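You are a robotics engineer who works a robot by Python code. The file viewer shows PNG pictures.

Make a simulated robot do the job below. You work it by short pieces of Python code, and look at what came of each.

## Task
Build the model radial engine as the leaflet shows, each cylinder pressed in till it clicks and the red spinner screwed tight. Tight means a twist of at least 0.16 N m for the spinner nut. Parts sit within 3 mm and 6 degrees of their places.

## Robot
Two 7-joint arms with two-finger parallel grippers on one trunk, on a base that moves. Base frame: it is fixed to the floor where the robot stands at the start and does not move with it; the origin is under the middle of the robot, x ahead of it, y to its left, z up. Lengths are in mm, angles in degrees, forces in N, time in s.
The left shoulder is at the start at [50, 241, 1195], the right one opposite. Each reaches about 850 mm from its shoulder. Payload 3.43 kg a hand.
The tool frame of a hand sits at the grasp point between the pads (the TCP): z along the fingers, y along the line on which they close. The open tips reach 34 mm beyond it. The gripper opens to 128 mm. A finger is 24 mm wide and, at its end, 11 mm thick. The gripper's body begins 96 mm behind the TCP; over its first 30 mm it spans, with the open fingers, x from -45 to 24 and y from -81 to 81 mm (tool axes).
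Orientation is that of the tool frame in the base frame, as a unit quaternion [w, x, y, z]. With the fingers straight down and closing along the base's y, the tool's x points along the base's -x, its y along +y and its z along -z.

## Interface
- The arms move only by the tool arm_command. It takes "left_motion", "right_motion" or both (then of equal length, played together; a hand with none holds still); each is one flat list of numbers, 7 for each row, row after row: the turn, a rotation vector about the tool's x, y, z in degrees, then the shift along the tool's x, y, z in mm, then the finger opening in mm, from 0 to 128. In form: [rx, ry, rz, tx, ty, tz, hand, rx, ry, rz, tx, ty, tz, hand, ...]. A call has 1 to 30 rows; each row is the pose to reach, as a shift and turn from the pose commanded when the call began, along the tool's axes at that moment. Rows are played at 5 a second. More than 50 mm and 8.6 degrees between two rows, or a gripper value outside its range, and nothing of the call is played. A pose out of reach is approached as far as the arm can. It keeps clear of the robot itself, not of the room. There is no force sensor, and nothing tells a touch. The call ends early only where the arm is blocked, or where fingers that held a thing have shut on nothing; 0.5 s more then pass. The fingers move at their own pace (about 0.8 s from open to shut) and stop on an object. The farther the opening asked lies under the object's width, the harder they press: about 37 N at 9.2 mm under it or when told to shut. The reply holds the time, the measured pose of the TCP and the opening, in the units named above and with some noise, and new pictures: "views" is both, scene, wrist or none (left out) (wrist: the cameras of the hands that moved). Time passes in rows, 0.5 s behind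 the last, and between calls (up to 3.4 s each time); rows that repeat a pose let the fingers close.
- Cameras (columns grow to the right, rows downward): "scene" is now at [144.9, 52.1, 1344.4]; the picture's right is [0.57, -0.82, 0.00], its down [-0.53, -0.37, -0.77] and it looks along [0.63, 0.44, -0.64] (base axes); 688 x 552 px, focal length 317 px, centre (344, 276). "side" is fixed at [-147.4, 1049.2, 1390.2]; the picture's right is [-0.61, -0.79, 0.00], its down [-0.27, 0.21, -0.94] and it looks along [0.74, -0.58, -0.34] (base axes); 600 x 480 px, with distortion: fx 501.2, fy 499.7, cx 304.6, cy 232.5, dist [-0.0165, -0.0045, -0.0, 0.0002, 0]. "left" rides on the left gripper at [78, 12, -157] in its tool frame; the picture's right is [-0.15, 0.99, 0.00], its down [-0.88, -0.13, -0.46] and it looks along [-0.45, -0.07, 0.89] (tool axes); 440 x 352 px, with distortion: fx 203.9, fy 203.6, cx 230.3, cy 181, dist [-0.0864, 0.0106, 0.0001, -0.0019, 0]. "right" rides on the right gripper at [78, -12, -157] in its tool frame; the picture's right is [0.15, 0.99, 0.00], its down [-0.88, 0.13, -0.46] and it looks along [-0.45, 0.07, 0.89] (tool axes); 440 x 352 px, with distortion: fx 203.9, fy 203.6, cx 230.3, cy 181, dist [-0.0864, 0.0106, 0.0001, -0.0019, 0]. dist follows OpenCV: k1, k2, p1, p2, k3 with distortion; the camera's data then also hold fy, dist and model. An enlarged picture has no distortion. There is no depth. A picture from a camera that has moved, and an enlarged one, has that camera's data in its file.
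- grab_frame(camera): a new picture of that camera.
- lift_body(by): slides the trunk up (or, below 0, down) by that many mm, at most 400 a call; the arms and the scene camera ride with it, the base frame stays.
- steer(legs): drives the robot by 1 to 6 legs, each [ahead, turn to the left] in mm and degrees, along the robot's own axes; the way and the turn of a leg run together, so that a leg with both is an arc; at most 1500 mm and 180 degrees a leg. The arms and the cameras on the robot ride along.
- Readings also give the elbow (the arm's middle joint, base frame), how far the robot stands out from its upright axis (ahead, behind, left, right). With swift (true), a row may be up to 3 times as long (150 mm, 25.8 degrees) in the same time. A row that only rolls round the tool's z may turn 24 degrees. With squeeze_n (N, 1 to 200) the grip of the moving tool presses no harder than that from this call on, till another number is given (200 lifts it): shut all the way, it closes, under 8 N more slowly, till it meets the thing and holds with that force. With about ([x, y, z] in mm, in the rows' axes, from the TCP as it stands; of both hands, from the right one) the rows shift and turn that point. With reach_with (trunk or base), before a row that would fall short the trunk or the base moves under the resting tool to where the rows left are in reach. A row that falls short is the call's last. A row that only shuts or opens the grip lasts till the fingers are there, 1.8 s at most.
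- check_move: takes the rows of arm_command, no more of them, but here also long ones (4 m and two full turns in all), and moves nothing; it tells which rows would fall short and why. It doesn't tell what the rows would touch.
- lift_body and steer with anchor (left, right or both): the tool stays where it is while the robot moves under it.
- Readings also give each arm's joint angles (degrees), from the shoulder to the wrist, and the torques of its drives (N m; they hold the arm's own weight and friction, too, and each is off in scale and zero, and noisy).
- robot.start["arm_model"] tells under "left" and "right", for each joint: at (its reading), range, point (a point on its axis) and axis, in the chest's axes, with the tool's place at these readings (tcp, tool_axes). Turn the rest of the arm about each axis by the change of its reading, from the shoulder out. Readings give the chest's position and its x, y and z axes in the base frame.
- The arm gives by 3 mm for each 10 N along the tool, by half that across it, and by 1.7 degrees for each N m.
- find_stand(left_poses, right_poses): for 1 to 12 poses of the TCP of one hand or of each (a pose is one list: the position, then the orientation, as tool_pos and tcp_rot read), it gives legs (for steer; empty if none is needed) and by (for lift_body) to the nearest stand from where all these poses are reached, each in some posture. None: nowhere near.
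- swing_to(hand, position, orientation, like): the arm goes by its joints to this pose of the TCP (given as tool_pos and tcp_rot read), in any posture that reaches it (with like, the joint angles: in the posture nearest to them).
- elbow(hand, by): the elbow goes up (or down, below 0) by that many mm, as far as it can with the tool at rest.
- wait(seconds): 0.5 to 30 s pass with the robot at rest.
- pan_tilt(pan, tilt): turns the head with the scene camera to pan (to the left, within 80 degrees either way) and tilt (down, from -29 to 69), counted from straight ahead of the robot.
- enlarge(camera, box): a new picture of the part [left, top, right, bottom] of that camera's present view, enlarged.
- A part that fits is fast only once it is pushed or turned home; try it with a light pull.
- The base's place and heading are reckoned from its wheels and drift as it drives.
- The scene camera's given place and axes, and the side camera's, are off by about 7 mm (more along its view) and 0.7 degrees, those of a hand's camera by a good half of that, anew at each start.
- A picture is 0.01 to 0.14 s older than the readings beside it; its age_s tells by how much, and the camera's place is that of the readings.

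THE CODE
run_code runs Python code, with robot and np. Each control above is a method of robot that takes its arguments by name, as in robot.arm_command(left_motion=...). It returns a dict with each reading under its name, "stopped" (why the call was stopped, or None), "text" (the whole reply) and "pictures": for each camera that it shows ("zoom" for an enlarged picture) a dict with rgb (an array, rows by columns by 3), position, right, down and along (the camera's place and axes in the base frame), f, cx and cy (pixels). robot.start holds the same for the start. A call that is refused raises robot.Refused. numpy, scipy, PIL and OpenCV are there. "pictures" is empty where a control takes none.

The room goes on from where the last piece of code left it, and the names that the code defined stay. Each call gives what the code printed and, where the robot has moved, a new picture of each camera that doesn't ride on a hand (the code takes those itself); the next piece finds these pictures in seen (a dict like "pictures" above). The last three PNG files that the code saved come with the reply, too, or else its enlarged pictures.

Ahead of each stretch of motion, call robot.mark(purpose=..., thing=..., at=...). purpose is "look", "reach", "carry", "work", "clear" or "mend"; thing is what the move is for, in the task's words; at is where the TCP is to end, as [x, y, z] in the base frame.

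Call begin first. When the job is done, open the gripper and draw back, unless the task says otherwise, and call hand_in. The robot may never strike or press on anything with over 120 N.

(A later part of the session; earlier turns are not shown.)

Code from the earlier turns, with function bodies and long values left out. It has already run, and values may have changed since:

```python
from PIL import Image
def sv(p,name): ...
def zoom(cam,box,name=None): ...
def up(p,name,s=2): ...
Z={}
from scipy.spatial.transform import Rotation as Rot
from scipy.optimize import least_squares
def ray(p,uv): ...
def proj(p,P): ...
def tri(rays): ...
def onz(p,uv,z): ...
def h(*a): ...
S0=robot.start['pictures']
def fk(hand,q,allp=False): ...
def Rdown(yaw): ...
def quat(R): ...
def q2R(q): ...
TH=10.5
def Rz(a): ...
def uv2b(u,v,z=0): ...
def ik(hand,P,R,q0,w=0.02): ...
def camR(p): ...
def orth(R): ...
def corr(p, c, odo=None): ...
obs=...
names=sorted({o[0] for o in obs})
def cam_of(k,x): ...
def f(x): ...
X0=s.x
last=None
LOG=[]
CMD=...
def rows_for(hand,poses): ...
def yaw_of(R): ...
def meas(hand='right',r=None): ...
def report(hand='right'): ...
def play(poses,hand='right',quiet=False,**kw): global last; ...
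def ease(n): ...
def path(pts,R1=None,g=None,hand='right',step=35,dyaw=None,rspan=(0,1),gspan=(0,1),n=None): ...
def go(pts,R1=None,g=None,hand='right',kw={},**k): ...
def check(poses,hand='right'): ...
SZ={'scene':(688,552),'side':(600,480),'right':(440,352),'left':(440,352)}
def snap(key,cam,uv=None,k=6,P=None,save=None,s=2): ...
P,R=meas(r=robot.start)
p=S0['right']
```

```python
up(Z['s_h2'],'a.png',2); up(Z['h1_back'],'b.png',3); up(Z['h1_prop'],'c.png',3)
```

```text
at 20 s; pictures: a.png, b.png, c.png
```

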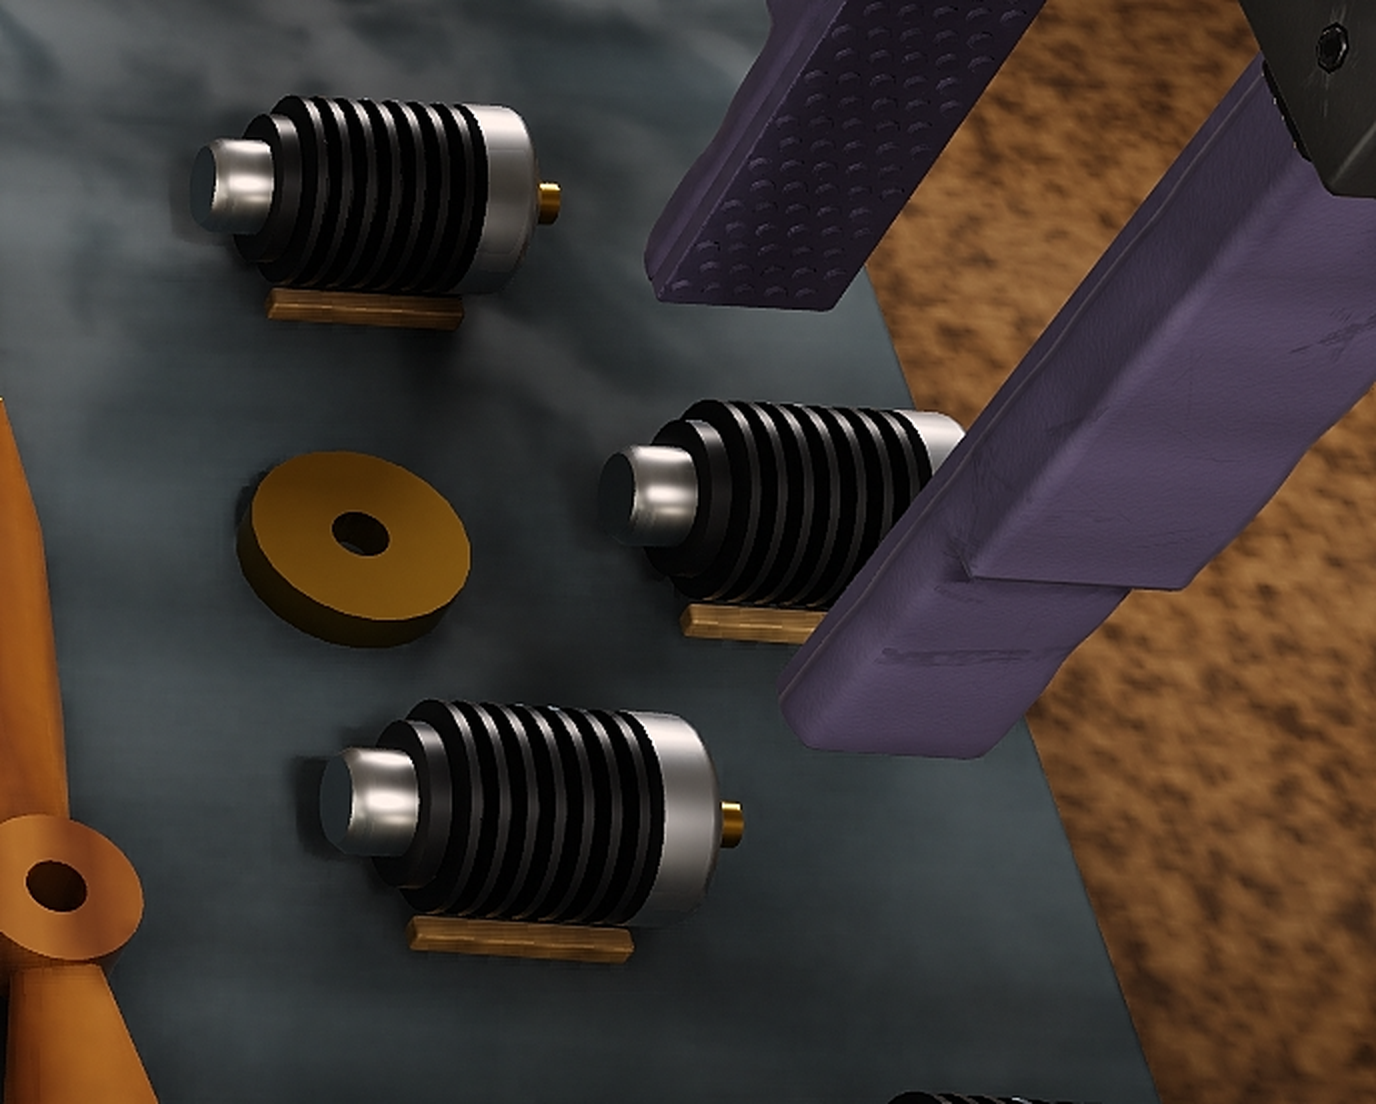

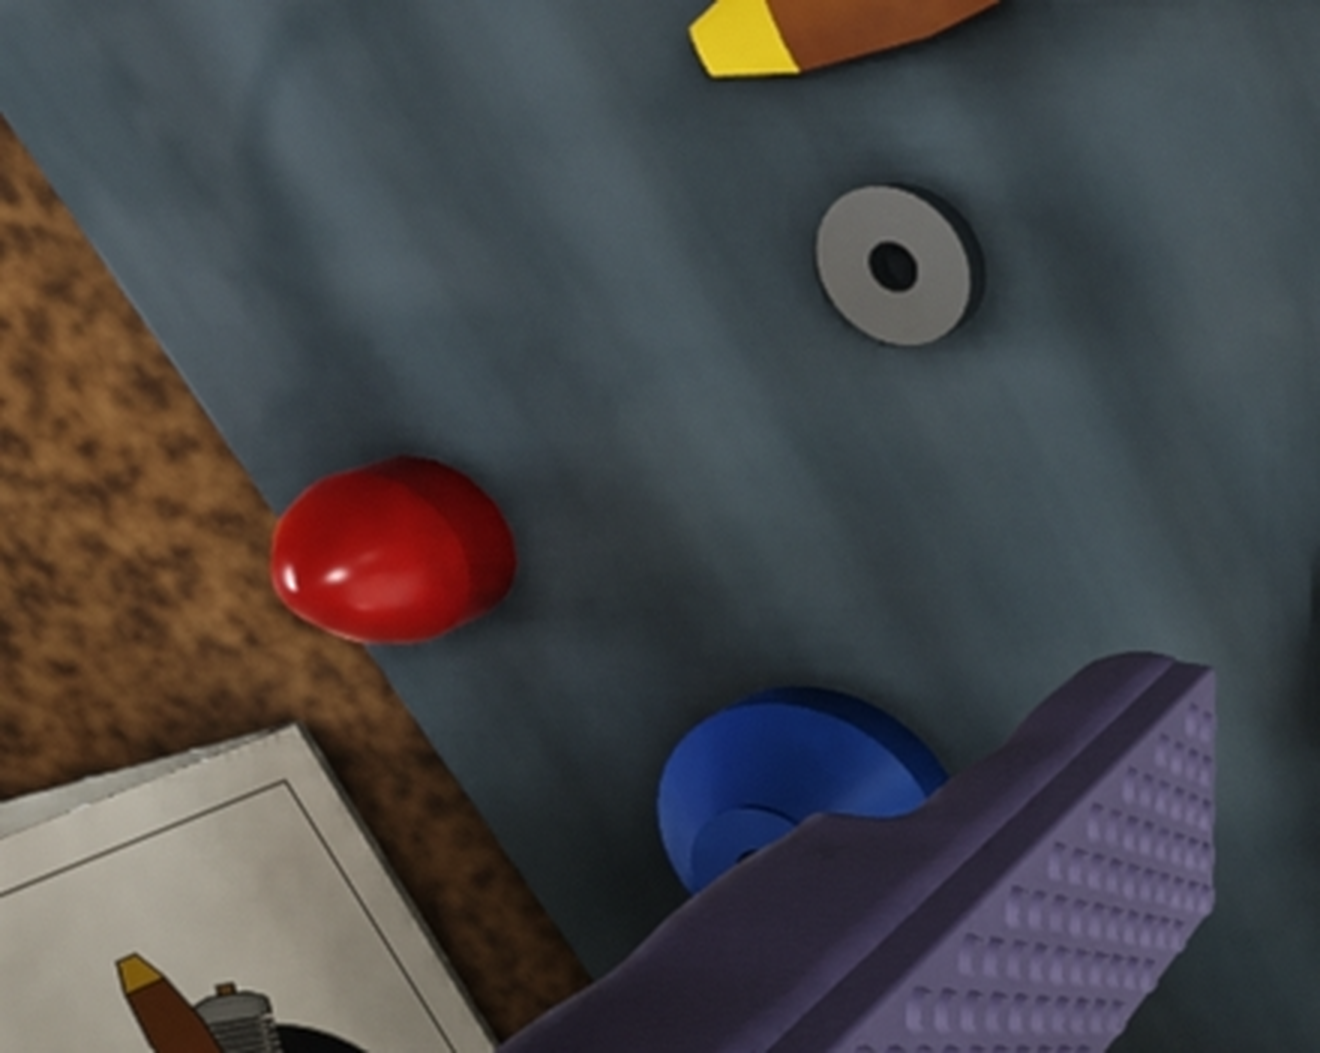

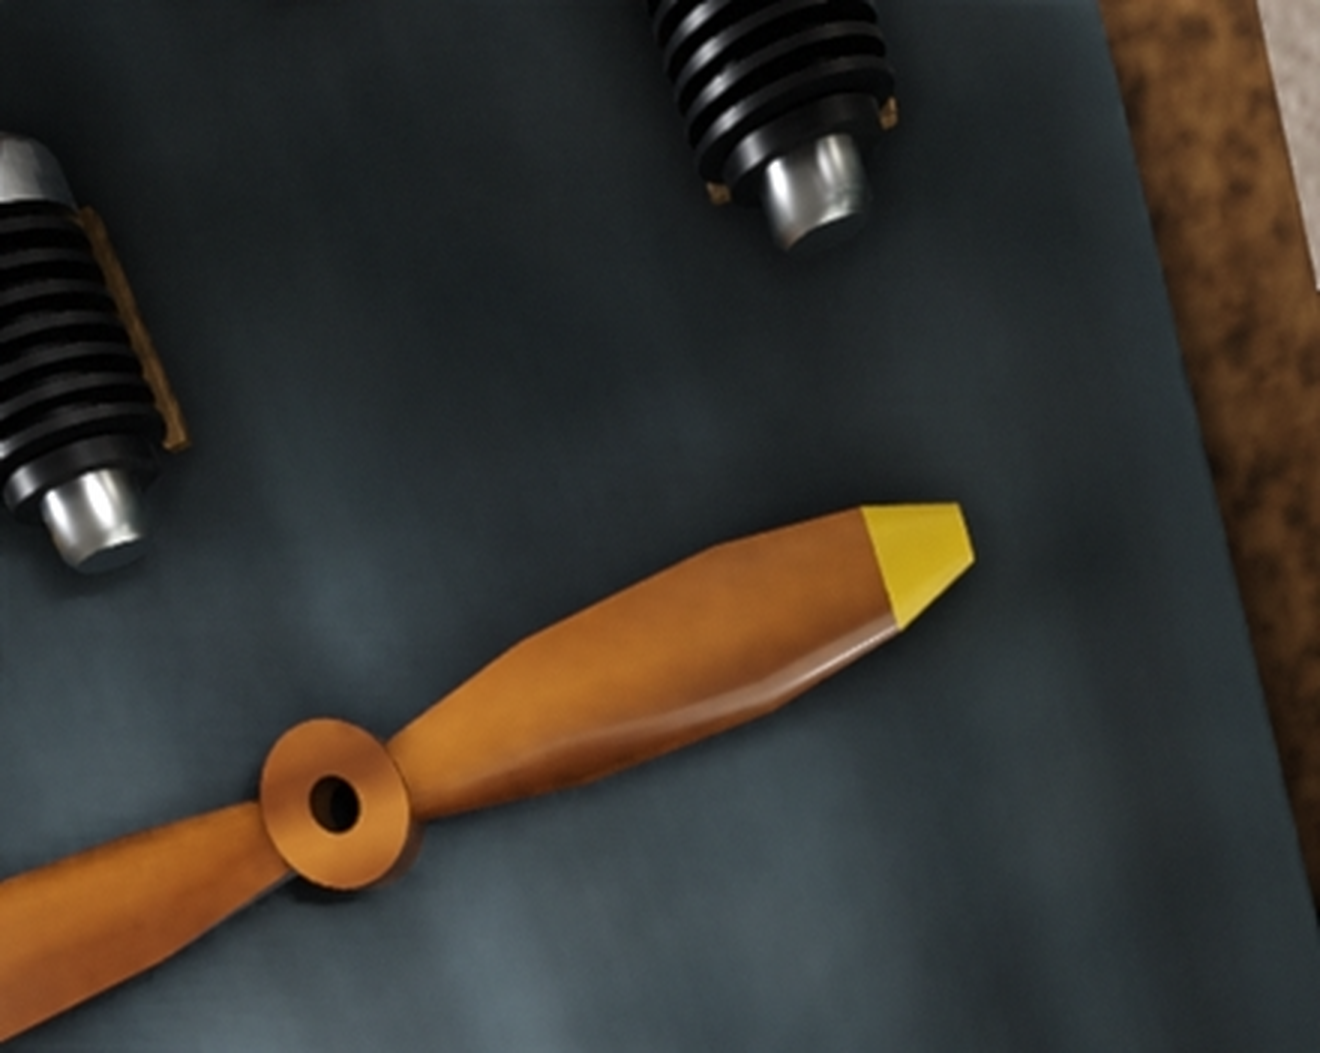

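```python
for k in ['h1_stand','h2_c3']:
    p=Z[k]
    for P,R in (p['cmd'],p['meas']):
        print(k,R.T@(p['position']-P),np.degrees(Rot.from_matrix(orth(R.T@camR(p))).as_rotvec()))
for k in Z:
    if 'cam' not in Z[k]:
        Z[k]=dict(Z[k]); Z[k]['cam']={'sc':'scene0','s2':'scene','si':'side'}.get(k[:2],'other')
O=[(n,k,np.array(uv)/2) for n,k,uv in obs]
O+=[(n,k,np.array(uv)/3) for n,k,uv in [('shafttop','h1_stand',(567,908)),('casetop','h1_stand',(628,717)),('k252','h1_stand',(621,378)),('k180','h1_stand',(916,575)),
('brown','h1_parts',(621,455)),('prop','h1_parts',(996,603)),('grey','h1_back',(893,266)),('tipf','h1_back',(699,53)),('tipn','h1_prop',(966,531)),('prop','h1_prop',(335,804)),
('prop','h2_prop',(673,631)),('brown','h2_c45',(955,915))]]
O+=[(n,k,np.array(uv)/2) for n,k,uv in [('c5','s_h2',(203,187)),('c4','s_h2',(615,496)),('c3','s_h2',(335,800)),('brown','s_h2',(360,533)),('prop','s_h2',(57,886))]]
FO=[((1,-1),'h2_c3',np.array((190,671))/3,.7),((1,1),'h2_c3',np.array((1118,808))/3,.7),((1,1),'h2_prop',np.array((1116,141))/3,.7),((-1,1),'h2_prop',np.array((1042,445))/3,3),
((1,-1),'h1_back',np.array((1214,670))/3,.7),((-1,-1),'h1_back',np.array((1212,910))/3,2),
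((-1,-1),'s_h2',h(659,302),1),((1,-1),'s_h2',h(833,311),1),((-1,-1),'s_h1',h(829,451),1),((1,-1),'s_h1',h(941,492),1)]
M0p=np.array([77.6,-12.1,-156.6]); M0R=orth(np.array([[0.1475,-0.8806,-0.4503],[0.989,0.1305,0.069],[-0.002,-0.4554,0.8902]]))
def rv(a): return Rot.from_rotvec(np.radians(a)).as_matrix()
def tool_from(p):
    R=orth(camR(p))@M0R.T; return p['position']-R@M0p,R
stops={}
for k,p in Z.items():
    if p['cam']=='right': stops[p['stop']]=p
SL=sorted(stops)
def unpack(x):
    d=dict(sc=x[0:6],si=x[6:12],odo=x[12:15],hc=x[15:21],fg=x[21:24]); i=24
    d['st']={s:x[i+6*j:i+6*j+6] for j,s in enumerate(SL)}; i+=6*len(SL); d['P']=x[i:].reshape(-1,3); return d
def toolpose(s,d):
    P,R=tool_from(stops[s]); e=d['st'].get(s,np.zeros(6)); return P+e[:3],rv(e[3:])@R
def handcam(p,P,R,hc):
    q=dict(p); Rc=R@M0R@rv(hc[3:]); q.update(position=P+R@(M0p+hc[:3]),right=Rc[:,0],down=Rc[:,1],along=Rc[:,2]); return q
def camk(k,d):
    p=Z[k]
    if p['cam']=='scene0': return corr(p,d['sc'],d['odo'])
    if p['cam']=='scene': return corr(p,d['sc'])
    if p['cam']=='side': return corr(p,d['si'],d['odo'])
    return handcam(p,*toolpose(p['stop'],d),d['hc'])
def f(x):
    d=unpack(x); cs={k:camk(k,d) for k in {o[1] for o in O}|{o[1] for o in FO}}
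    r=[(proj(cs[k],d['P'][names.index(n)])[0]-uv)/(0.5 if n[:3]!='tip' else 1.5) for n,k,uv in O]
    for (sx,sy),k,uv,sg in FO:
        P,R=toolpose(Z[k]['stop'],d); r.append((proj(cs[k],P+R@np.array([sx*(12+d['fg'][0]),sy*(Z[k]['open']/2+d['fg'][1]),34+d['fg'][2]]))[0]-uv)/sg)
    r.append(x[:24]/np.array([4,4,6,.4,.4,.4]*2+[6,6,.6]+[2.5,2.5,3,.3,.3,.3]+[.7,.7,.5]))
    for s_ in SL:
        r.append(d['st'][s_]/np.array([.4]*3+[.1]*3))
    return np.concatenate(r)
s=least_squares(f,np.r_[X0[:15],np.zeros(9+6*len(SL)),X0[15:]],loss='soft_l1')
D=unpack(s.x); print({k:v for k,v in D.items() if k!='P'})
print(np.abs(s.fun[:2*len(O)]).mean(), s.fun[2*len(O):2*len(O)+2*len(FO)])
sd=np.sqrt(np.diag(np.linalg.inv(s.jac.T@s.jac))); SD=unpack(sd); print(SD['hc'])
PT={n:D['P'][i] for i,n in enumerate(names)}
for i,n in enumerate(names): print(n,PT[n],Rz(-TH)@PT[n],SD['P'][i])
```

```text
h1_stand [  77.58  -13.01 -156.2 ] [-22.37 -19.    79.83]
h1_stand [  78.75  -12.58 -156.06] [-22.5  -19.28  79.96]
h2_c3 [  76.63  -11.22 -157.3 ] [-22.23 -19.49  79.87]
h2_c3 [  76.66  -12.28 -158.56] [-22.27 -19.27  79.98]
{'sc': array([ 2.41, -4.22, -2.84,  0.03, -0.25, -0.07]), 'si': array([ 0.63,  1.88, -2.56,  0.01,  0.52, -0.21]), 'odo': array([-0.63,  1.45, -0.09]), 'hc': array([ 1.58,  1.04, -2.63,  0.22, -0.01, -0.37]), 'fg': array([-0.28,  1.18, -0.02]), 'st': {1: array([-0.47,  0.56,  0.29,  0.01,  0.02,  0.08]), 2: array([-0.01, -1.39, -0.21, -0.02, -0.04, -0.02])}}
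0.36775250068116727 [ 0.23 -0.13 -0.28 -0.12 -0.05  0.19 -0.    0.3   0.16 -0.25 -0.03 -0.56  0.   -0.72 -0.56 -0.21 -0.15 -0.82  0.01  0.54]
[0.65 0.53 0.83 0.14 0.13 0.09]
blue [754.13 549.33 859.66] [841.6  402.7  859.66] [0.77 0.95 0.91]
brown [689.97 340.69 837.43] [740.5  209.25 837.43] [0.54 0.94 0.79]
c1 [507.69 325.05 845.25] [558.42 227.09 845.25] [0.66 0.87 1.09]
c2 [578.99 281.61 844.94] [620.61 171.39 844.94] [0.74 0.99 1.11]
c3 [630.56 347.01 844.73] [683.24 226.29 844.73] [0.71 0.92 1.  ]
c4 [700.59 304.29 846.06] [744.31 171.52 846.06] [0.88 1.06 1.08]
c5 [752.1  369.29 845.9 ] [806.81 226.05 845.9 ] [0.92 1.06 1.05]
casetop [570.14 541.27 913.66] [659.23 428.3  913.66] [0.52 0.76 0.79]
grey [698.42 448.04 837.36] [768.37 313.26 837.36] [0.62 0.92 0.87]
k108 [550.72 577.32 893.65] [646.71 467.29 893.65] [0.57 0.73 0.85]
k180 [529.7  533.83 893.78] [618.12 428.36 893.78] [0.47 0.72 0.81]
k252 [564.7  500.45 894.39] [646.44 389.16 894.39] [0.49 0.76 0.83]
prop [605.49 386.7  843.41] [665.82 269.88 843.41] [0.46 0.84 0.81]
shafttop [570.07 541.28 978.92] [659.16 428.33 978.92] [0.52 0.78 0.75]
tipf [719.88 409.29 836.22] [782.41 271.25 836.22] [0.94 1.03 1.14]
tipn [492.33 364.21 835.46] [550.46 268.39 835.46] [0.58 0.83 1.06]
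at 20 s; pictures: none, as the robot has not moved
```

```python
def tool_from(p):
    Rc=orth(camR(p))@M0R.T
    R=Rot.from_matrix(np.array([Rc,p['cmd'][1],p['meas'][1]])).mean().as_matrix()
    return (p['position']-R@M0p+p['cmd'][0]+p['meas'][0])/3,R
s=least_squares(f,s.x,loss='soft_l1')
D=unpack(s.x); print({k:v for k,v in D.items() if k!='P'}, s.cost)
PT={n:D['P'][i] for i,n in enumerate(names)}
for n in ['c3','casetop']: print(n,PT[n])
def sr(cam,uv,A,a):
    o,d=ray(cam,uv); n=np.cross(a,d); n/=np.linalg.norm(n)
    t=np.linalg.solve(np.stack([a,-d,n],1),o-A); return t[0],t[2]
def hv(deg): return np.array([np.cos(np.radians(deg)),np.sin(np.radians(deg)),0])
c=camk('h2_c3',D)
for n,a,b in [('plug',(645,314),(716,322)),('headtop',(490,400),(829,440)),('headbot',(481,478),(820,528)),('fin1',(447,745),(768,795)),('collar',(476,805),(720,845)),('spig',(513,870),(667,885))]:
    print(n,np.array(sr(c,np.array(a)/3,PT['c3'],hv(280.5))),np.array(sr(c,np.array(b)/3,PT['c3'],hv(280.5))))
c=camk('s_h2',D)
for n,a,b in [('plug',(738,802),(735,847)),('headtop',(690,716),(675,926)),('fin1',(432,700),(420,915)),('collar',(400,720),(400,886)),('spig',(360,747),(355,855)),('tip',(337,755),(335,846))]:
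    print(n,np.array(sr(c,np.array(a)/2,PT['c3'],hv(280.5))),np.array(sr(c,np.array(b)/2,PT['c3'],hv(280.5))))
```

```text
{'sc': array([ 2.26, -3.8 , -2.44,  0.02, -0.24, -0.07]), 'si': array([ 0.94,  2.28, -2.18,  0.01,  0.51, -0.21]), 'odo': array([-0.64,  1.67, -0.09]), 'hc': array([ 1.52,  1.19, -2.19,  0.2 , -0.05, -0.38]), 'fg': array([-0.3 ,  1.09,  0.01]), 'st': {1: array([-0.62,  0.17, -0.12, -0.02,  0.06,  0.09]), 2: array([ 0.19, -0.4 ,  0.15,  0.02, -0.06, -0.03])}} 21.225865484974936
c3 [630.25 347.14 844.26]
casetop [569.85 541.35 913.2 ]
plug [57.67  2.64] [58.01 -3.88]
headtop [47.81 15.63] [ 49.25 -15.97]
headbot [40.46 15.53] [ 40.99 -16.63]
fin1 [13.82 15.46] [ 14.   -16.35]
collar [ 7.98 11.87] [  7.89 -12.58]
spig [1.65 7.35] [ 2.67 -8.07]
plug [59.34  3.64] [59.07 -3.12]
headtop [51.75 16.1 ] [ 50.41 -15.49]
fin1 [13.65 16.12] [ 12.9  -16.28]
collar [ 9.08 12.81] [  9.89 -12.14]
spig [3.36 8.37] [ 3.15 -7.92]
tip [0.   6.95] [ 0.16 -6.76]
at 20 s; pictures: none, as the robot has not moved
```

```python
up_=np.array([0,0,1.])
def rad(k,uv,C,z=None,sc=2):
    P=onz(camk(k,D),np.array(uv)/sc,C[2] if z is None else z); return round(float(np.linalg.norm((P-C)[:2])),2)
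def zfront(k,uv,C,r,sc=2):
    o,d=ray(camk(k,D),np.array(uv)/sc); q=(o-C)[:2]; a=d[:2]@d[:2]; b=q@d[:2]; c=q@q-r*r
    t=(-b-np.sqrt(b*b-a*c))/a; return round(float((o+t*d)[2]),2)
C=PT['grey']; print('grey',[rad('s2_back',u,C) for u in [(724,762),(888,782),(779,770),(832,772)]],zfront('s2_back',(805,862),C,14))
C=PT['brown']; print('brown',[rad('s_h2',u,C) for u in [(252,515),(470,555),(331,530),(389,537)]],zfront('s_h2',(300,634),C,18))
C=PT['prop']; print('prop',[rad('h2_prop',u,C,sc=3) for u in [(553,630),(793,630),(631,631),(715,631)]],zfront('h2_prop',(675,465),C,13,3))
C=PT['blue']; print('blue',[rad('s2_back',u,C) for u in [(211,340),(360,345),(259,341),(311,341)]],zfront('s2_back',(283,401),C,13),[sr(camk('s2_back',D),h(*u),C,up_) for u in [(119,430),(430,445)]],zfront('s2_back',(278,527),C,28),zfront('s2_back',(275,572),C,28))
C=PT['casetop']; print('case',[rad('s2_stand',u,C) for u in [(496,360),(921,370),(680,361),(736,361)]],zfront('si_stand',(562,605),C,30))
print('shaft',[rad('s2_stand',u,PT['shafttop']) for u in [(716,60),(764,60)]],zfront('s2_stand',(730,166),C,4),zfront('s2_stand',(738,90),C,4))
print('plate',[sr(camk('si_stand',D),h(*u),C,up_) for u in [(218,740),(905,730)]],zfront('si_stand',(562,942),C,70),zfront('si_stand',(562,890),C,70))
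print('post',[sr(camk('si_stand',D),h(*u),C,up_) for u in [(493,640),(632,640)]])
for n in ['k108','k180','k252']:
    v=PT[n]-C; print(n,np.hypot(*v[:2]),np.degrees(np.arctan2(v[1],v[0]))%360,v[2])
print('socket',[sr(camk('s2_stand',D),h(*u),PT['k180'],hv(190.5)) for u in [(601,684),(782,686),(631,684),(751,685)]])
rr=tri([ray(camk('si_stand',D),h(191,235)),ray(camk('s2_back',D),h(677,318)),ray(camk('h1_back',D),np.array((420,545))/3)]); print('red',rr)
C=rr[0]; print([sr(camk('si_stand',D),h(*u),C,up_) for u in [(126,225),(256,225),(125,180),(256,180),(186,93)]])
```

```text
grey [13.62, 13.56, 4.51, 4.33] 829.88
brown [17.07, 16.92, 4.71, 4.38] 829.11
prop [12.56, 12.58, 4.39, 4.41] 830.06
blue [13.03, 13.18, 4.58, 4.59] 857.21 [(np.float64(-25.548161350501815), np.float64(27.69888897565753)), (np.float64(-19.79732090501291), np.float64(-28.171284991827722))] 841.14 829.44
case [29.94, 30.06, 3.92, 4.0] 878.16
shaft [3.16, 2.95] 961.88 977.2
plate [(np.float64(-79.36336717223217), np.float64(70.11482824585472)), (np.float64(-80.50343678662244), np.float64(-70.06257205452592))] 828.19 839.86
post [(np.float64(-60.66778800491588), np.float64(13.971121062845517)), (np.float64(-61.331206284818286), np.float64(-14.26245552319267))]
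k108 40.92637677146659 118.3065293201918 -20.011653537413395
k180 41.10171740593289 190.4144895443407 -19.862748373741965
k252 41.163244280737494 262.3953548060779 -19.252848642075605
socket [(np.float64(0.8262117417718422), np.float64(-12.408964694001664)), (np.float64(-0.06902715260345575), np.float64(12.606080210080524)), (np.float64(0.5051255653990344), np.float64(-8.2558775125225)), (np.float64(-0.14368253338668013), np.float64(8.332925673568935))]
red (array([809.99, 482.34, 829.67]), [0.53, 0.78, 1.31])
[(np.float64(3.53520774330652), np.float64(15.332110619056879)), (np.float64(1.6637306730086097), np.float64(-16.53966020876756)), (np.float64(15.814414023233853), np.float64(15.100961520844034)), (np.float64(13.989472544287002), np.float64(-16.90927317512082)), (np.float64(38.39347984368987), np.float64(-0.5909925421285502))]
at 20 s; pictures: none, as the robot has not moved
```

```python
from scipy.ndimage import map_coordinates, gaussian_filter
from PIL import ImageDraw
# ---------- parameters ----------
G={'sc':D['sc'].copy(),'si':D['si'].copy(),'odo':D['odo'].copy(),'hc':D['hc'].copy(),'fg':D['fg'].copy(),
 'zm':np.array([829.2]),'stand':np.array([569.85,541.35,190.4]),
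 'sd':np.array([84,149,64,41,12.5,8.3,3.0,49.]),  # case top, shaft top, socket height, socket face, outer r, bore r, shaft tip r, case bottom
 'cd':np.array([16,6.8,8,10,12.4,13.5,41.5,59,3.3,16.]),
 'grey':np.r_[PT['grey'][:2],8,13.5,4.5],'brown':np.r_[PT['brown'][:2],8,17,4.5],'prop':np.r_[PT['prop'][:2],14,12.5,4.5],'blue':np.r_[PT['blue'][:2],30,13,4.5,28,12],'red':np.array([810,482.3,16,14.])}
for i in range(1,6): G['c%d'%i]=np.r_[PT['c%d'%i][:2],280.5]
for s_ in SL: G['st%d'%s_]=D['st'][s_].copy()
def toolpose(s,G):
    P,R=TP[s]; e=G.get('st%d'%s,np.zeros(6)); return P+e[:3],rv(e[3:])@R
TP={s_:tool_from(stops[s_]) for s_ in SL}
def stand_feats(G):
    x,y,yaw=G['stand']; zc,zs,zk,rf,ro,rb,rt,zb=G['sd']; A=np.array([x,y,G['zm'][0]]); F={}
    F['S.top']=('c',A,up_,zc,30.); F['S.bot']=('c',A,up_,zb,30.); F['S.side']=('l',A,up_,(zb+2,zc-2),30.)
    F['S.tip']=('c',A,up_,zs,rt); F['S.shaft']=('l',A,up_,(zc+3,zc+46),4.); F['S.plate']=('l',A,up_,(1,9),70.)
    for i in range(5):
        a=hv(yaw+72*i); B=A+up_*zk
        F['S.o%d'%i]=('c',B,a,rf,ro); F['S.b%d'%i]=('c',B,a,rf,rb); F['S.l%d'%i]=('l',B,a,(31,rf-1),ro)
    return F
def stand_solids(G):
    x,y,yaw=G['stand']; zc,zs,zk,rf,ro,rb,rt,zb=G['sd']; A=np.array([x,y,G['zm'][0]])
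    return [(A,up_,[0,12,12.01,zb,zb+.01,zc,zc+.01,zs-1,zs],[70,70,14,14,30,30,4,4,3])]+[(A+up_*zk,hv(yaw+72*i),[0,rf],[ro,ro]) for i in range(5)]
def cyl_feats(n,A,a,G):
    r,rt,rs,ls,rc,sf,sh,sp,rp,_=G['cd']
    return {n+'.tip':('c',A,a,0,rt),n+'.spig':('l',A,a,(3.5,ls-.5),rs),n+'.col':('c',A,a,ls,rc),n+'.head':('c',A,a,sh,r),n+'.headl':('l',A,a,(sh+.5,sh+6),r),n+'.plug':('c',A,a,sp,rp),n+'.plugl':('l',A,a,(sp-4.5,sp-.5),rp)}
def cyl_solid(A,a,G):
    r,rt,rs,ls,rc,sf,sh,sp,rp,_=G['cd']
    return [(A,a,[0,2,ls,ls+.01,sf,sf+.01,49,54,54.01,sp],[rt,rs,rs,rc,rc,r,r,9,rp,rp])]
def ring_feats(n,A,a,G):
    v=G[n]
    if n=='red': return {n+'.b':('c',A,a,0,v[2]),n+'.l':('l',A,a,(1,v[3]-1),v[2])}
    F={n+'.o':('c',A,a,v[2],v[3]),n+'.h':('c',A,a,v[2],v[4])}
    if n=='blue': F[n+'.s']=('c',A,a,v[6],v[5]); F[n+'.b']=('c',A,a,0,v[5]); F[n+'.l']=('l',A,a,(1,v[6]-1),v[5])
    else: F[n+'.b']=('c',A,a,0,v[3])
    return F
def ring_solid(n,A,a,G):
    v=G[n]
    if n=='red': return [(A,a,[0,14,24,32,38],[v[2],v[2],13,8,0])]
    if n=='blue': return [(A,a,[0,v[6],28,v[2]],[v[5],v[5],v[3],v[3]])]
    return [(A,a,[0,v[2]],[v[3],v[3]])]
def table_pose(n,G):
    if n[0]=='c': return np.r_[G[n][:2],G['zm'][0]+G['cd'][9]],hv(G[n][2])
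    return np.r_[G[n][:2],G['zm'][0]],up_
def part_feats(n,A,a,G): return cyl_feats(n,A,a,G) if n[0]=='c' else ring_feats(n,A,a,G)
def part_solid(n,A,a,G): return cyl_solid(A,a,G) if n[0]=='c' else ring_solid(n,A,a,G)
PARTS=['c1','c2','c3','c4','c5','grey','brown','prop','blue','red']
def sample(ft,cam,ts):
    kind,A,a,s,r=ft
    if kind=='c':
        e1=np.cross(a,[0,0,1.]) if abs(a[2])<.7 else np.cross(a,[1.,0,0]); e1/=np.linalg.norm(e1); e2=np.cross(a,e1)
        return A+a*s+r*(np.cos(ts)[:,None]*e1+np.sin(ts)[:,None]*e2)
    w=cam['position']-A; w=w-a*(w@a); L=np.linalg.norm(w); w/=L; e=np.cross(a,w); c=r/L; sn=np.sqrt(1-c*c)
    u=np.abs(ts)-1
    return A+(s[0]+(s[1]-s[0])*u)[:,None]*a+r*(c*w+np.sign(ts)[:,None]*sn*e)
def visible(X,cam,solids,boxes):
    d=cam['position']-X; L=np.linalg.norm(d,axis=1); d=d/L[:,None]
    t=np.r_[np.arange(.8,12,.5),np.arange(12,min(260,L.min()-30),1.5)]; Q=X[:,None]+d[:,None]*t[None,:,None]; ok=np.ones(len(X),bool)
    for A,a,ss,rr in solids:
        q=Q-A; s=q@a; r=np.sqrt(np.maximum((q*q).sum(-1)-s*s,0))
        ok&=~((s>ss[0]+.1)&(s<ss[-1]-.1)&(r<np.minimum(np.interp(s-.1,ss,rr),np.interp(s+.1,ss,rr))-.15)).any(1)
    for P,R,lo,hi in boxes:
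        q=(Q-P)@R; ok&=~((q>lo)&(q<hi)).all(-1).any(1)
    return ok
def hand_boxes(p):
    if 'cmd' not in p: return []
    P,R=p['cmd']; g=p['open']/2
    return [(P,R,[-14,g-.5,-100],[14,g+14,36]),(P,R,[-14,-g-14,-100],[14,-g+.5,36]),(P,R,[-15,g,-100],[15,g+22,3]),(P,R,[-15,-g-22,-100],[15,-g,3]),(P,R,[-47,-83,-170],[26,83,-94])]
def edge_img(p):
    if 'g' not in p: p['g']=[gaussian_filter(np.sqrt(p['rgb'][...,c].astype(float)+8)*16,0.8) for c in range(3)]
    return p['g']
def measure(p,cam,F,solids,w,thr=2.0,mask=None):
    out=[]; H,W=p['rgb'].shape[:2]; g=edge_img(p); bx=hand_boxes(p)
    for n,ft in F.items():
        c0=ft[1]+ft[2]*np.mean(ft[3]); z=(c0-cam['position'])@cam['along']
        if z<30: continue
        sc=cam['f']/z; uv=proj(cam,c0)[0]; m=sc*(ft[4]+25)
        if not(-m<uv[0]<W+m and -m<uv[1]<H+m): continue
        if ft[0]=='c': ts=np.linspace(0,2*np.pi,int(np.clip(2*np.pi*ft[4]*sc/7,12,48)),endpoint=False)
        else:
            u=np.linspace(1.001,1.999,int(np.clip((ft[3][1]-ft[3][0])*sc/5,2,10))); ts=np.r_[u,-u]
        X=sample(ft,cam,ts); uv=proj(cam,X); tn=proj(cam,sample(ft,cam,ts+5e-4))-uv; tn/=np.linalg.norm(tn,axis=1)[:,None]+1e-12; nr=np.stack([-tn[:,1],tn[:,0]],1)
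        ok=(uv>w+3).all(1)&(uv[:,0]<W-w-3)&(uv[:,1]<H-w-3)
        if mask is not None: ok&=mask(uv)
        if not ok.any(): continue
        ok&=visible(X,cam,solids,bx)
        if not ok.any(): continue
        ts,uv,nr=ts[ok],uv[ok],nr[ok]; o=np.arange(-w-1,w+1.01,.25); S=uv[:,None]+nr[:,None]*o[None,:,None]-.5
        I=np.stack([map_coordinates(c,[S[...,1],S[...,0]],order=1) for c in g],-1); gr=np.sqrt(((I[:,4:]-I[:,:-4])**2).mean(-1)); o=o[2:-2]
        gr=gaussian_filter(gr,(0,1)); j=(gr*np.exp(-.5*(o/(1.5*w))**2)).argmax(1); good=(j>1)&(j<len(o)-2)&(gr[np.arange(len(j)),j]>thr)
        if good.sum()>=2: out.append((n,ts[good],(uv+nr*o[j][:,None])[good],nr[good]))
    return out
def eres(cam,F,M): return np.concatenate([((proj(cam,sample(F[n],cam,ts))-uv)*nr).sum(1) for n,ts,uv,nr in M]) if M else np.zeros(0)
def overlay(p,cam,F,solids,name,M=None,s=None):
    s=s or (3 if p['rgb'].shape[1]<500 else 2); im=Image.fromarray((255*(p['rgb']/255.)**.7).astype(np.uint8)); im=im.resize((im.width*s,im.height*s),Image.LANCZOS); dr=ImageDraw.Draw(im)
    for n,ft in F.items():
        ts=np.linspace(0,2*np.pi,int(max(24,ft[4]*5))) if ft[0]=='c' else np.r_[np.linspace(1,2,8),-np.linspace(1,2,8)]
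        X=sample(ft,cam,ts)
        if ((X-cam['position'])@cam['along']).min()<40: continue
        X=X[visible(X,cam,solids,hand_boxes(p))]
        for u,v in (proj(cam,X)*s if len(X) else []): dr.ellipse([u-1,v-1,u+1,v+1],fill=(0,255,0))
    for n,ts,uv,nr in M or []:
        for u,v in uv*s: dr.ellipse([u-1,v-1,u+1,v+1],fill=(255,0,255))
    im.save(name); return im
def world0(G):
    F=stand_feats(G); So=stand_solids(G)
    for n in PARTS: A,a=table_pose(n,G); F.update(part_feats(n,A,a,G)); So+=part_solid(n,A,a,G)
    return F,So
F,So=world0(G)
for k,nm in [('s_h2','a.png'),('h2_c3','b.png'),('si_stand','c.png')]: overlay(Z[k],camk(k,G),F,So,nm)
```

```text
at 20 s; pictures: a.png, b.png, c.png
```

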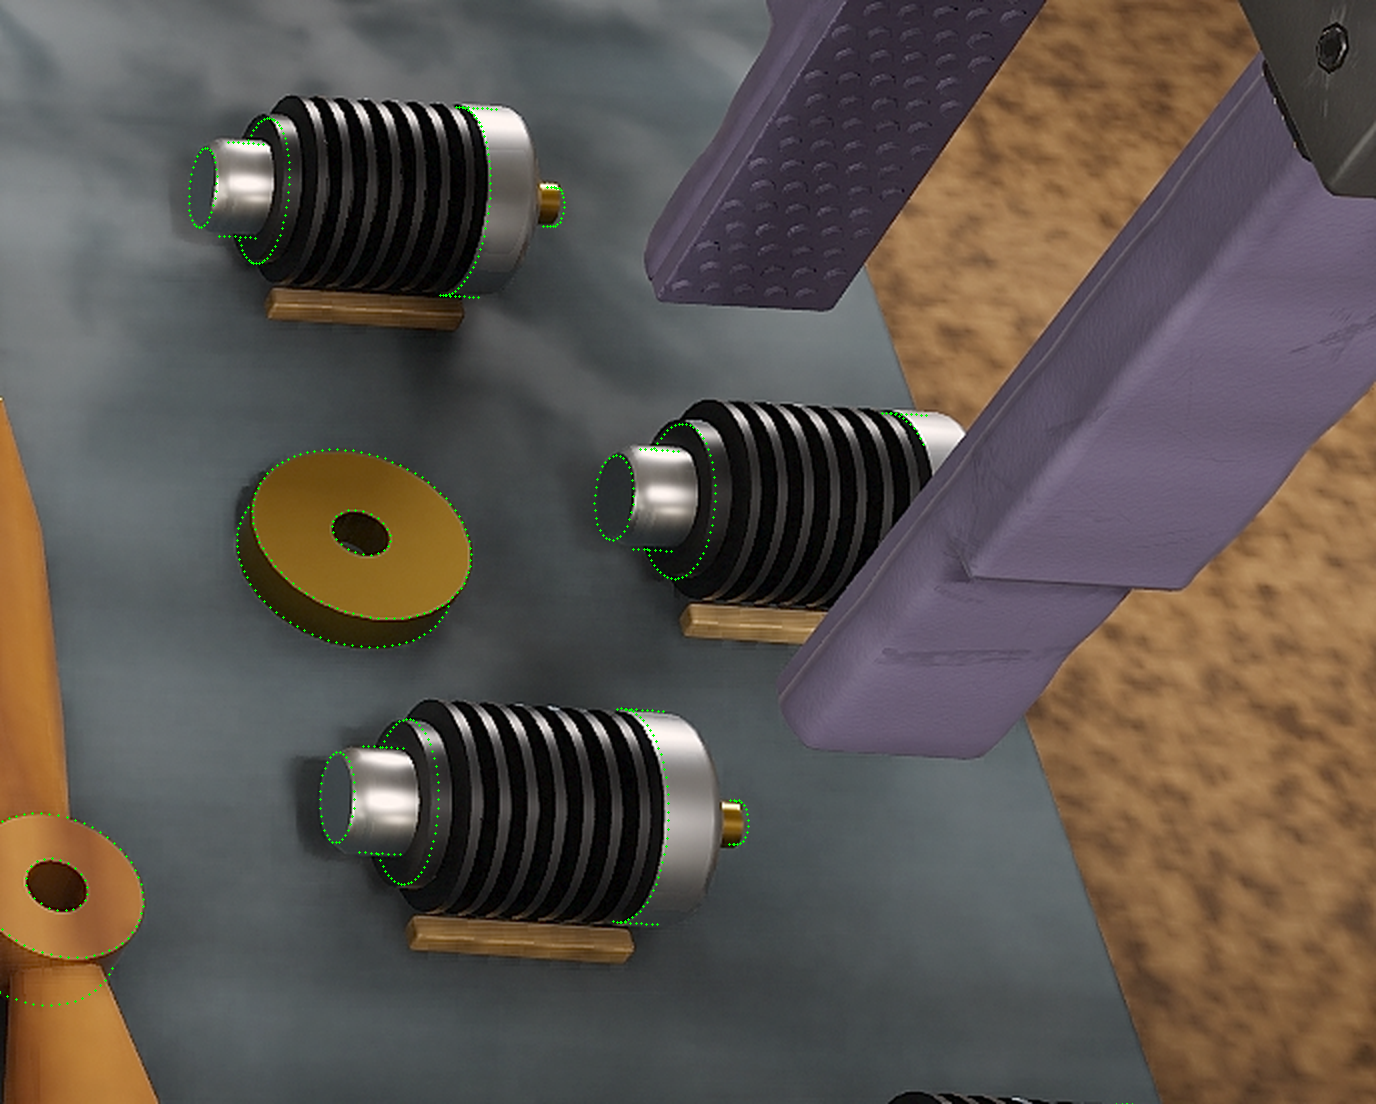

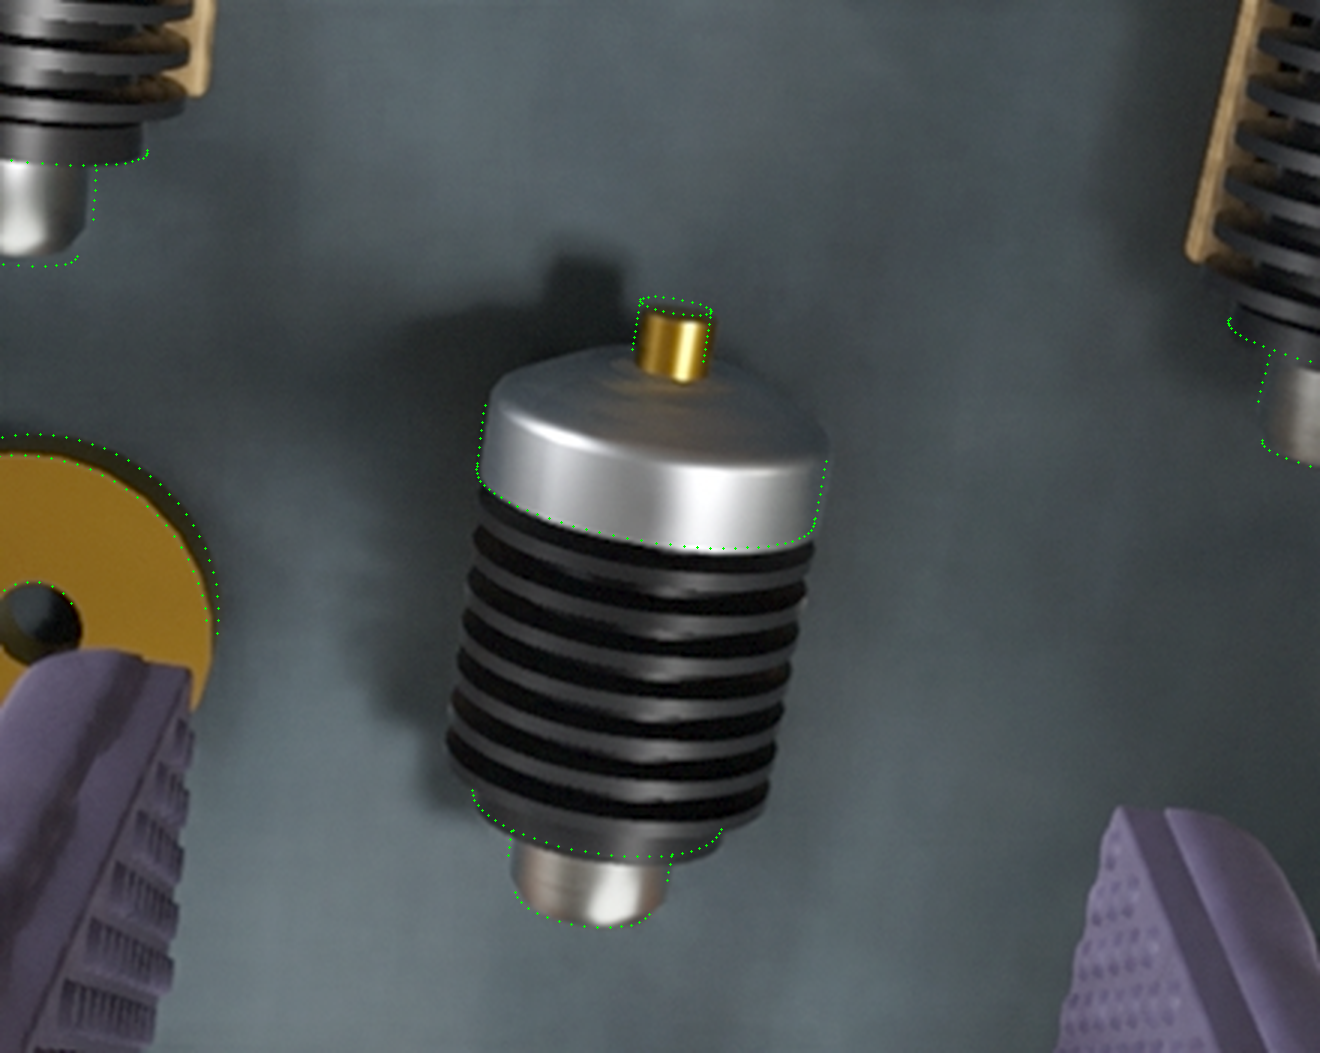

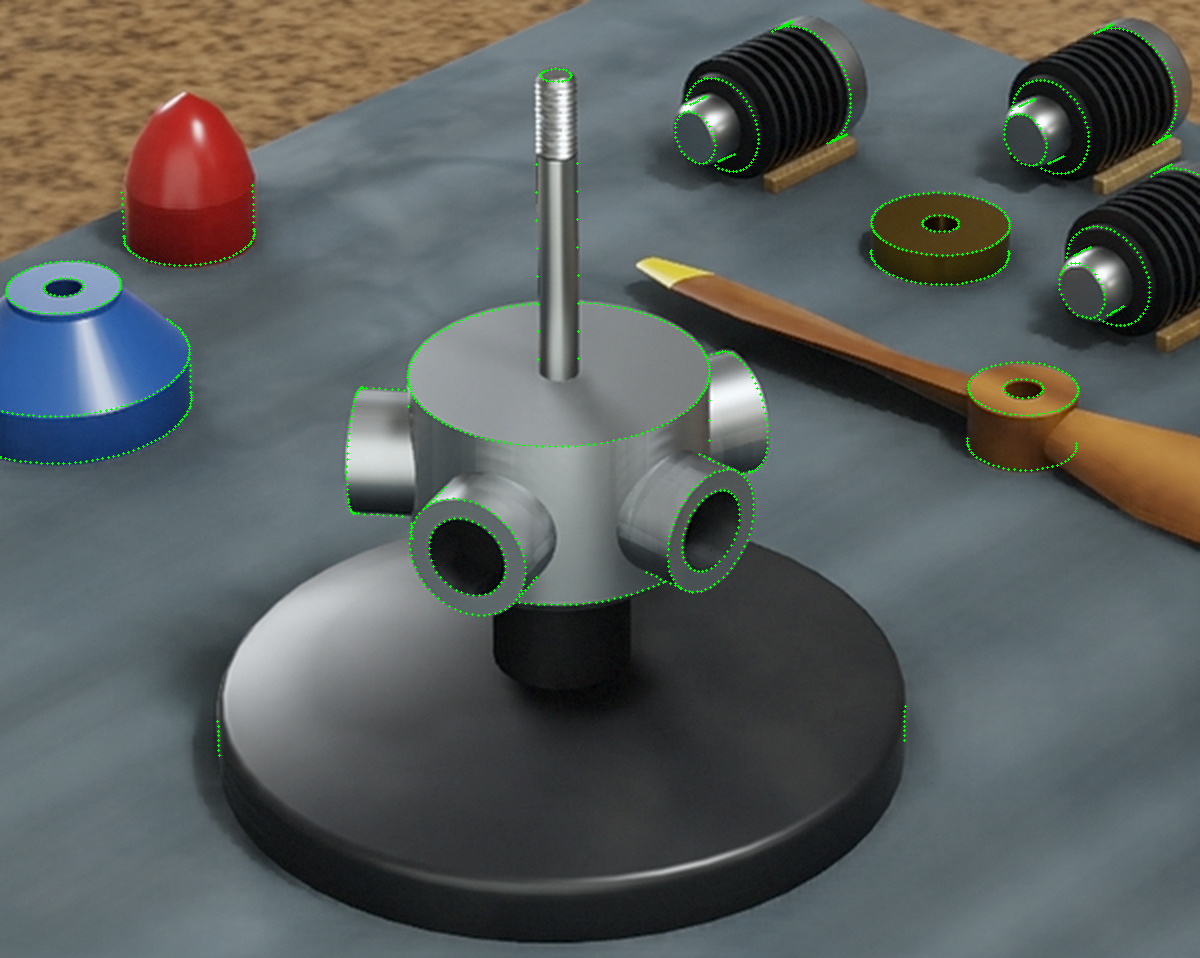

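```python
import time
PRI={'sc':(np.zeros(6),[4,4,6,.4,.4,.4]),'si':(np.zeros(6),[4,4,6,.4,.4,.4]),'odo':(np.zeros(3),[6,6,.6]),'hc':(np.zeros(6),[2.5,2.5,3,.3,.3,.3]),'fg':(np.zeros(3),[.7,.7,.5])}
def solve(G,free,fun,pri={},loss='soft_l1',nf=12):
    x0=np.concatenate([G[k] for k in free]); ix=np.cumsum([0]+[len(G[k]) for k in free])
    def mk(x):
        H=dict(G); H.update({k:x[ix[i]:ix[i+1]] for i,k in enumerate(free)}); return H
    def ff(dx):
        H=mk(x0+dx); r=[fun(H)]
        for k in free:
            if k in pri: m,sg=pri[k]
            elif k in PRI: m,sg=PRI[k]
            elif k[:2]=='st' and k!='stand': m,sg=np.zeros(6),[.35]*3+[.08]*3
            else: m,sg=G[k],5.
            r.append((H[k]-m)/np.array(sg))
        return np.concatenate(r)
    s=least_squares(ff,np.zeros(len(x0)),diff_step=None,max_nfev=nf,x_scale='jac')
    sd=np.sqrt(np.diag(np.linalg.pinv(s.jac.T@s.jac)))
    return mk(x0+s.x),{k:sd[ix[i]:ix[i+1]] for i,k in enumerate(free)},s
def rob(r,c=0.7,w=0.7): return w*np.sign(r)*c*np.sqrt(np.log1p((r/c)**2))
def fingres(H):
    r=[]
    for (sx,sy),k,uv,sg in FO:
        P,R=toolpose(Z[k]['stop'],H); r.append((proj(camk(k,H),P+R@np.array([sx*(12+H['fg'][0]),sy*(Z[k]['open']/2+H['fg'][1]),34+H['fg'][2]]))[0]-uv)/sg)
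    return np.concatenate(r)
K0=['sc_stand','sc_parts','sc_back','si_stand','si_parts','si_back','s2_stand','s2_back','s2_parts','s_h2','sc80_parts','h1_stand','h1_parts','h1_back','h1_prop','h2_c3','h2_prop','h2_c45','h2_c12','h2_red']
t0=time.time()
for w in (4,2.5):
    F,So=world0(G)
    M0={k:measure(Z[k],camk(k,G),F,So,w) for k in K0}
    def fun0(H):
        F,_=world0(H); return np.concatenate([rob(eres(camk(k,H),F,M0[k])) for k in K0]+[fingres(H)])
    G,SDv,s=solve(G,list(G.keys()),fun0,nf=6)
    print(w,len(s.fun),s.cost,time.time()-t0)
for k in G: print(k,G[k],'+-',SDv[k])
F,So=world0(G); print({k:round(float(np.median(np.abs(eres(camk(k,G),F,M0[k])))),2) for k in K0})
```

```text
4 6051 410.2860534846743 21.925562143325806
2.5 6042 239.81877312557344 44.77426886558533
sc [ 2.34 -3.91 -2.17  0.01 -0.25 -0.1 ] +- [0.32 0.48 0.39 0.02 0.04 0.02]
si [ 1.05  2.19 -0.99 -0.    0.52 -0.24] +- [1.03 0.8  0.8  0.03 0.06 0.02]
odo [-0.45  1.94 -0.12] +- [0.25 0.28 0.02]
hc [ 1.4   1.18 -1.92  0.21 -0.04 -0.41] +- [0.3  0.28 0.52 0.08 0.07 0.06]
fg [-0.27  1.02 -0.02] +- [0.12 0.09 0.48]
zm [829.06] +- [0.61]
stand [569.9  541.26 190.34] +- [0.25 0.25 0.06]
sd [ 84.49 149.55  64.37  41.21  12.53   8.27   2.99  49.24] +- [0.15 0.2  0.14 0.04 0.03 0.05 0.08 0.18]
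cd [16.04  6.57  7.93  9.12 12.5  13.5  41.1  58.35  3.15 15.84] +- [0.04 0.06 0.06 0.05 0.05 5.   0.06 0.07 0.08 0.1 ]
grey [697.92 448.16   8.    13.57   4.31] +- [0.31 0.31 0.12 0.05 0.08]
brown [689.5  340.88   7.97  16.99   4.36] +- [0.3  0.31 0.1  0.04 0.08]
prop [605.3  386.75  13.74  12.59   4.32] +- [0.26 0.27 0.11 0.04 0.06]
blue [753.86 549.33  29.95  13.14   4.41  28.12  11.89] +- [0.34 0.34 0.11 0.08 0.11 0.05 0.11]
red [808.65 482.3   15.73  13.97] +- [0.39 0.37 0.07 5.  ]
c1 [507.57 324.9  280.48] +- [0.26 0.25 0.22]
c2 [578.75 281.77 280.4 ] +- [0.29 0.27 0.21]
c3 [630.18 347.24 280.25] +- [0.28 0.28 0.14]
c4 [701.31 304.08 280.19] +- [0.32 0.32 0.18]
c5 [752.62 369.51 280.2 ] +- [0.35 0.33 0.17]
st1 [-0.54  0.17 -0.17 -0.08  0.08  0.06] +- [0.24 0.25 0.27 0.07 0.06 0.05]
st2 [ 0.37 -0.29  0.15  0.02 -0.06  0.03] +- [0.27 0.28 0.28 0.07 0.06 0.05]
{'sc_stand': 0.19, 'sc_parts': 0.22, 'sc_back': 0.19, 'si_stand': 0.25, 'si_parts': 0.26, 'si_back': 0.23, 's2_stand': 0.25, 's2_back': 0.19, 's2_parts': 0.2, 's_h2': 0.23, 'sc80_parts': 0.25, 'h1_stand': 0.44, 'h1_parts': 0.31, 'h1_back': 0.18, 'h1_prop': 0.23, 'h2_c3': 0.19, 'h2_prop': 0.19, 'h2_c45': 0.21, 'h2_c12': 0.24, 'h2_red': 0.46}
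at 20 s; pictures: none, as the robot has not moved
```

```python
ZG=869.0; SG=32
def cyl_grasp(n):
    A,a=table_pose(n,G); P=A+a*SG; P[2]=ZG; return P
P=cyl_grasp('c3'); print(P)
robot.mark(purpose='reach',thing='first cylinder',at=P.tolist())
ps=path([P+[0,0,40],P],Rdown(280.3),g=48,step=22)
r=play(ps+[(P,Rdown(280.3),0)])
def newstop(p):
    stops[p['stop']]=p; TP[p['stop']]=tool_from(p)
newstop(snap('h3','right',P=P-[0,0,24],k=4.5,save='a.png',s=3))
snap('s_h3','scene',P=P-[0,0,24],k=6,save='b.png')
F,So=world0(G)
overlay(Z['h3'],camk('h3',G),F,So,'a.png'); overlay(Z['s_h3'],camk('s_h3',G),F,So,'b.png')
```

```text
[635.88 315.75 869.  ]
t 22.4 right pos [634.2 315.8 869.2] err [-1.68  0.05  0.2 ] rot err [0.15 0.18 0.32] open 30.6 stopped None
   q [81.3, 98.4, -101.3, 125.7, 79.3, -73.3, -29.1] tau [4.56, 1.09, 5.04, -0.24, -0.33, 0.13, -0.02] chest [135.0, 439.3, 1193.5]
at 22 s; pictures: scene, side, a.png, b.png
```

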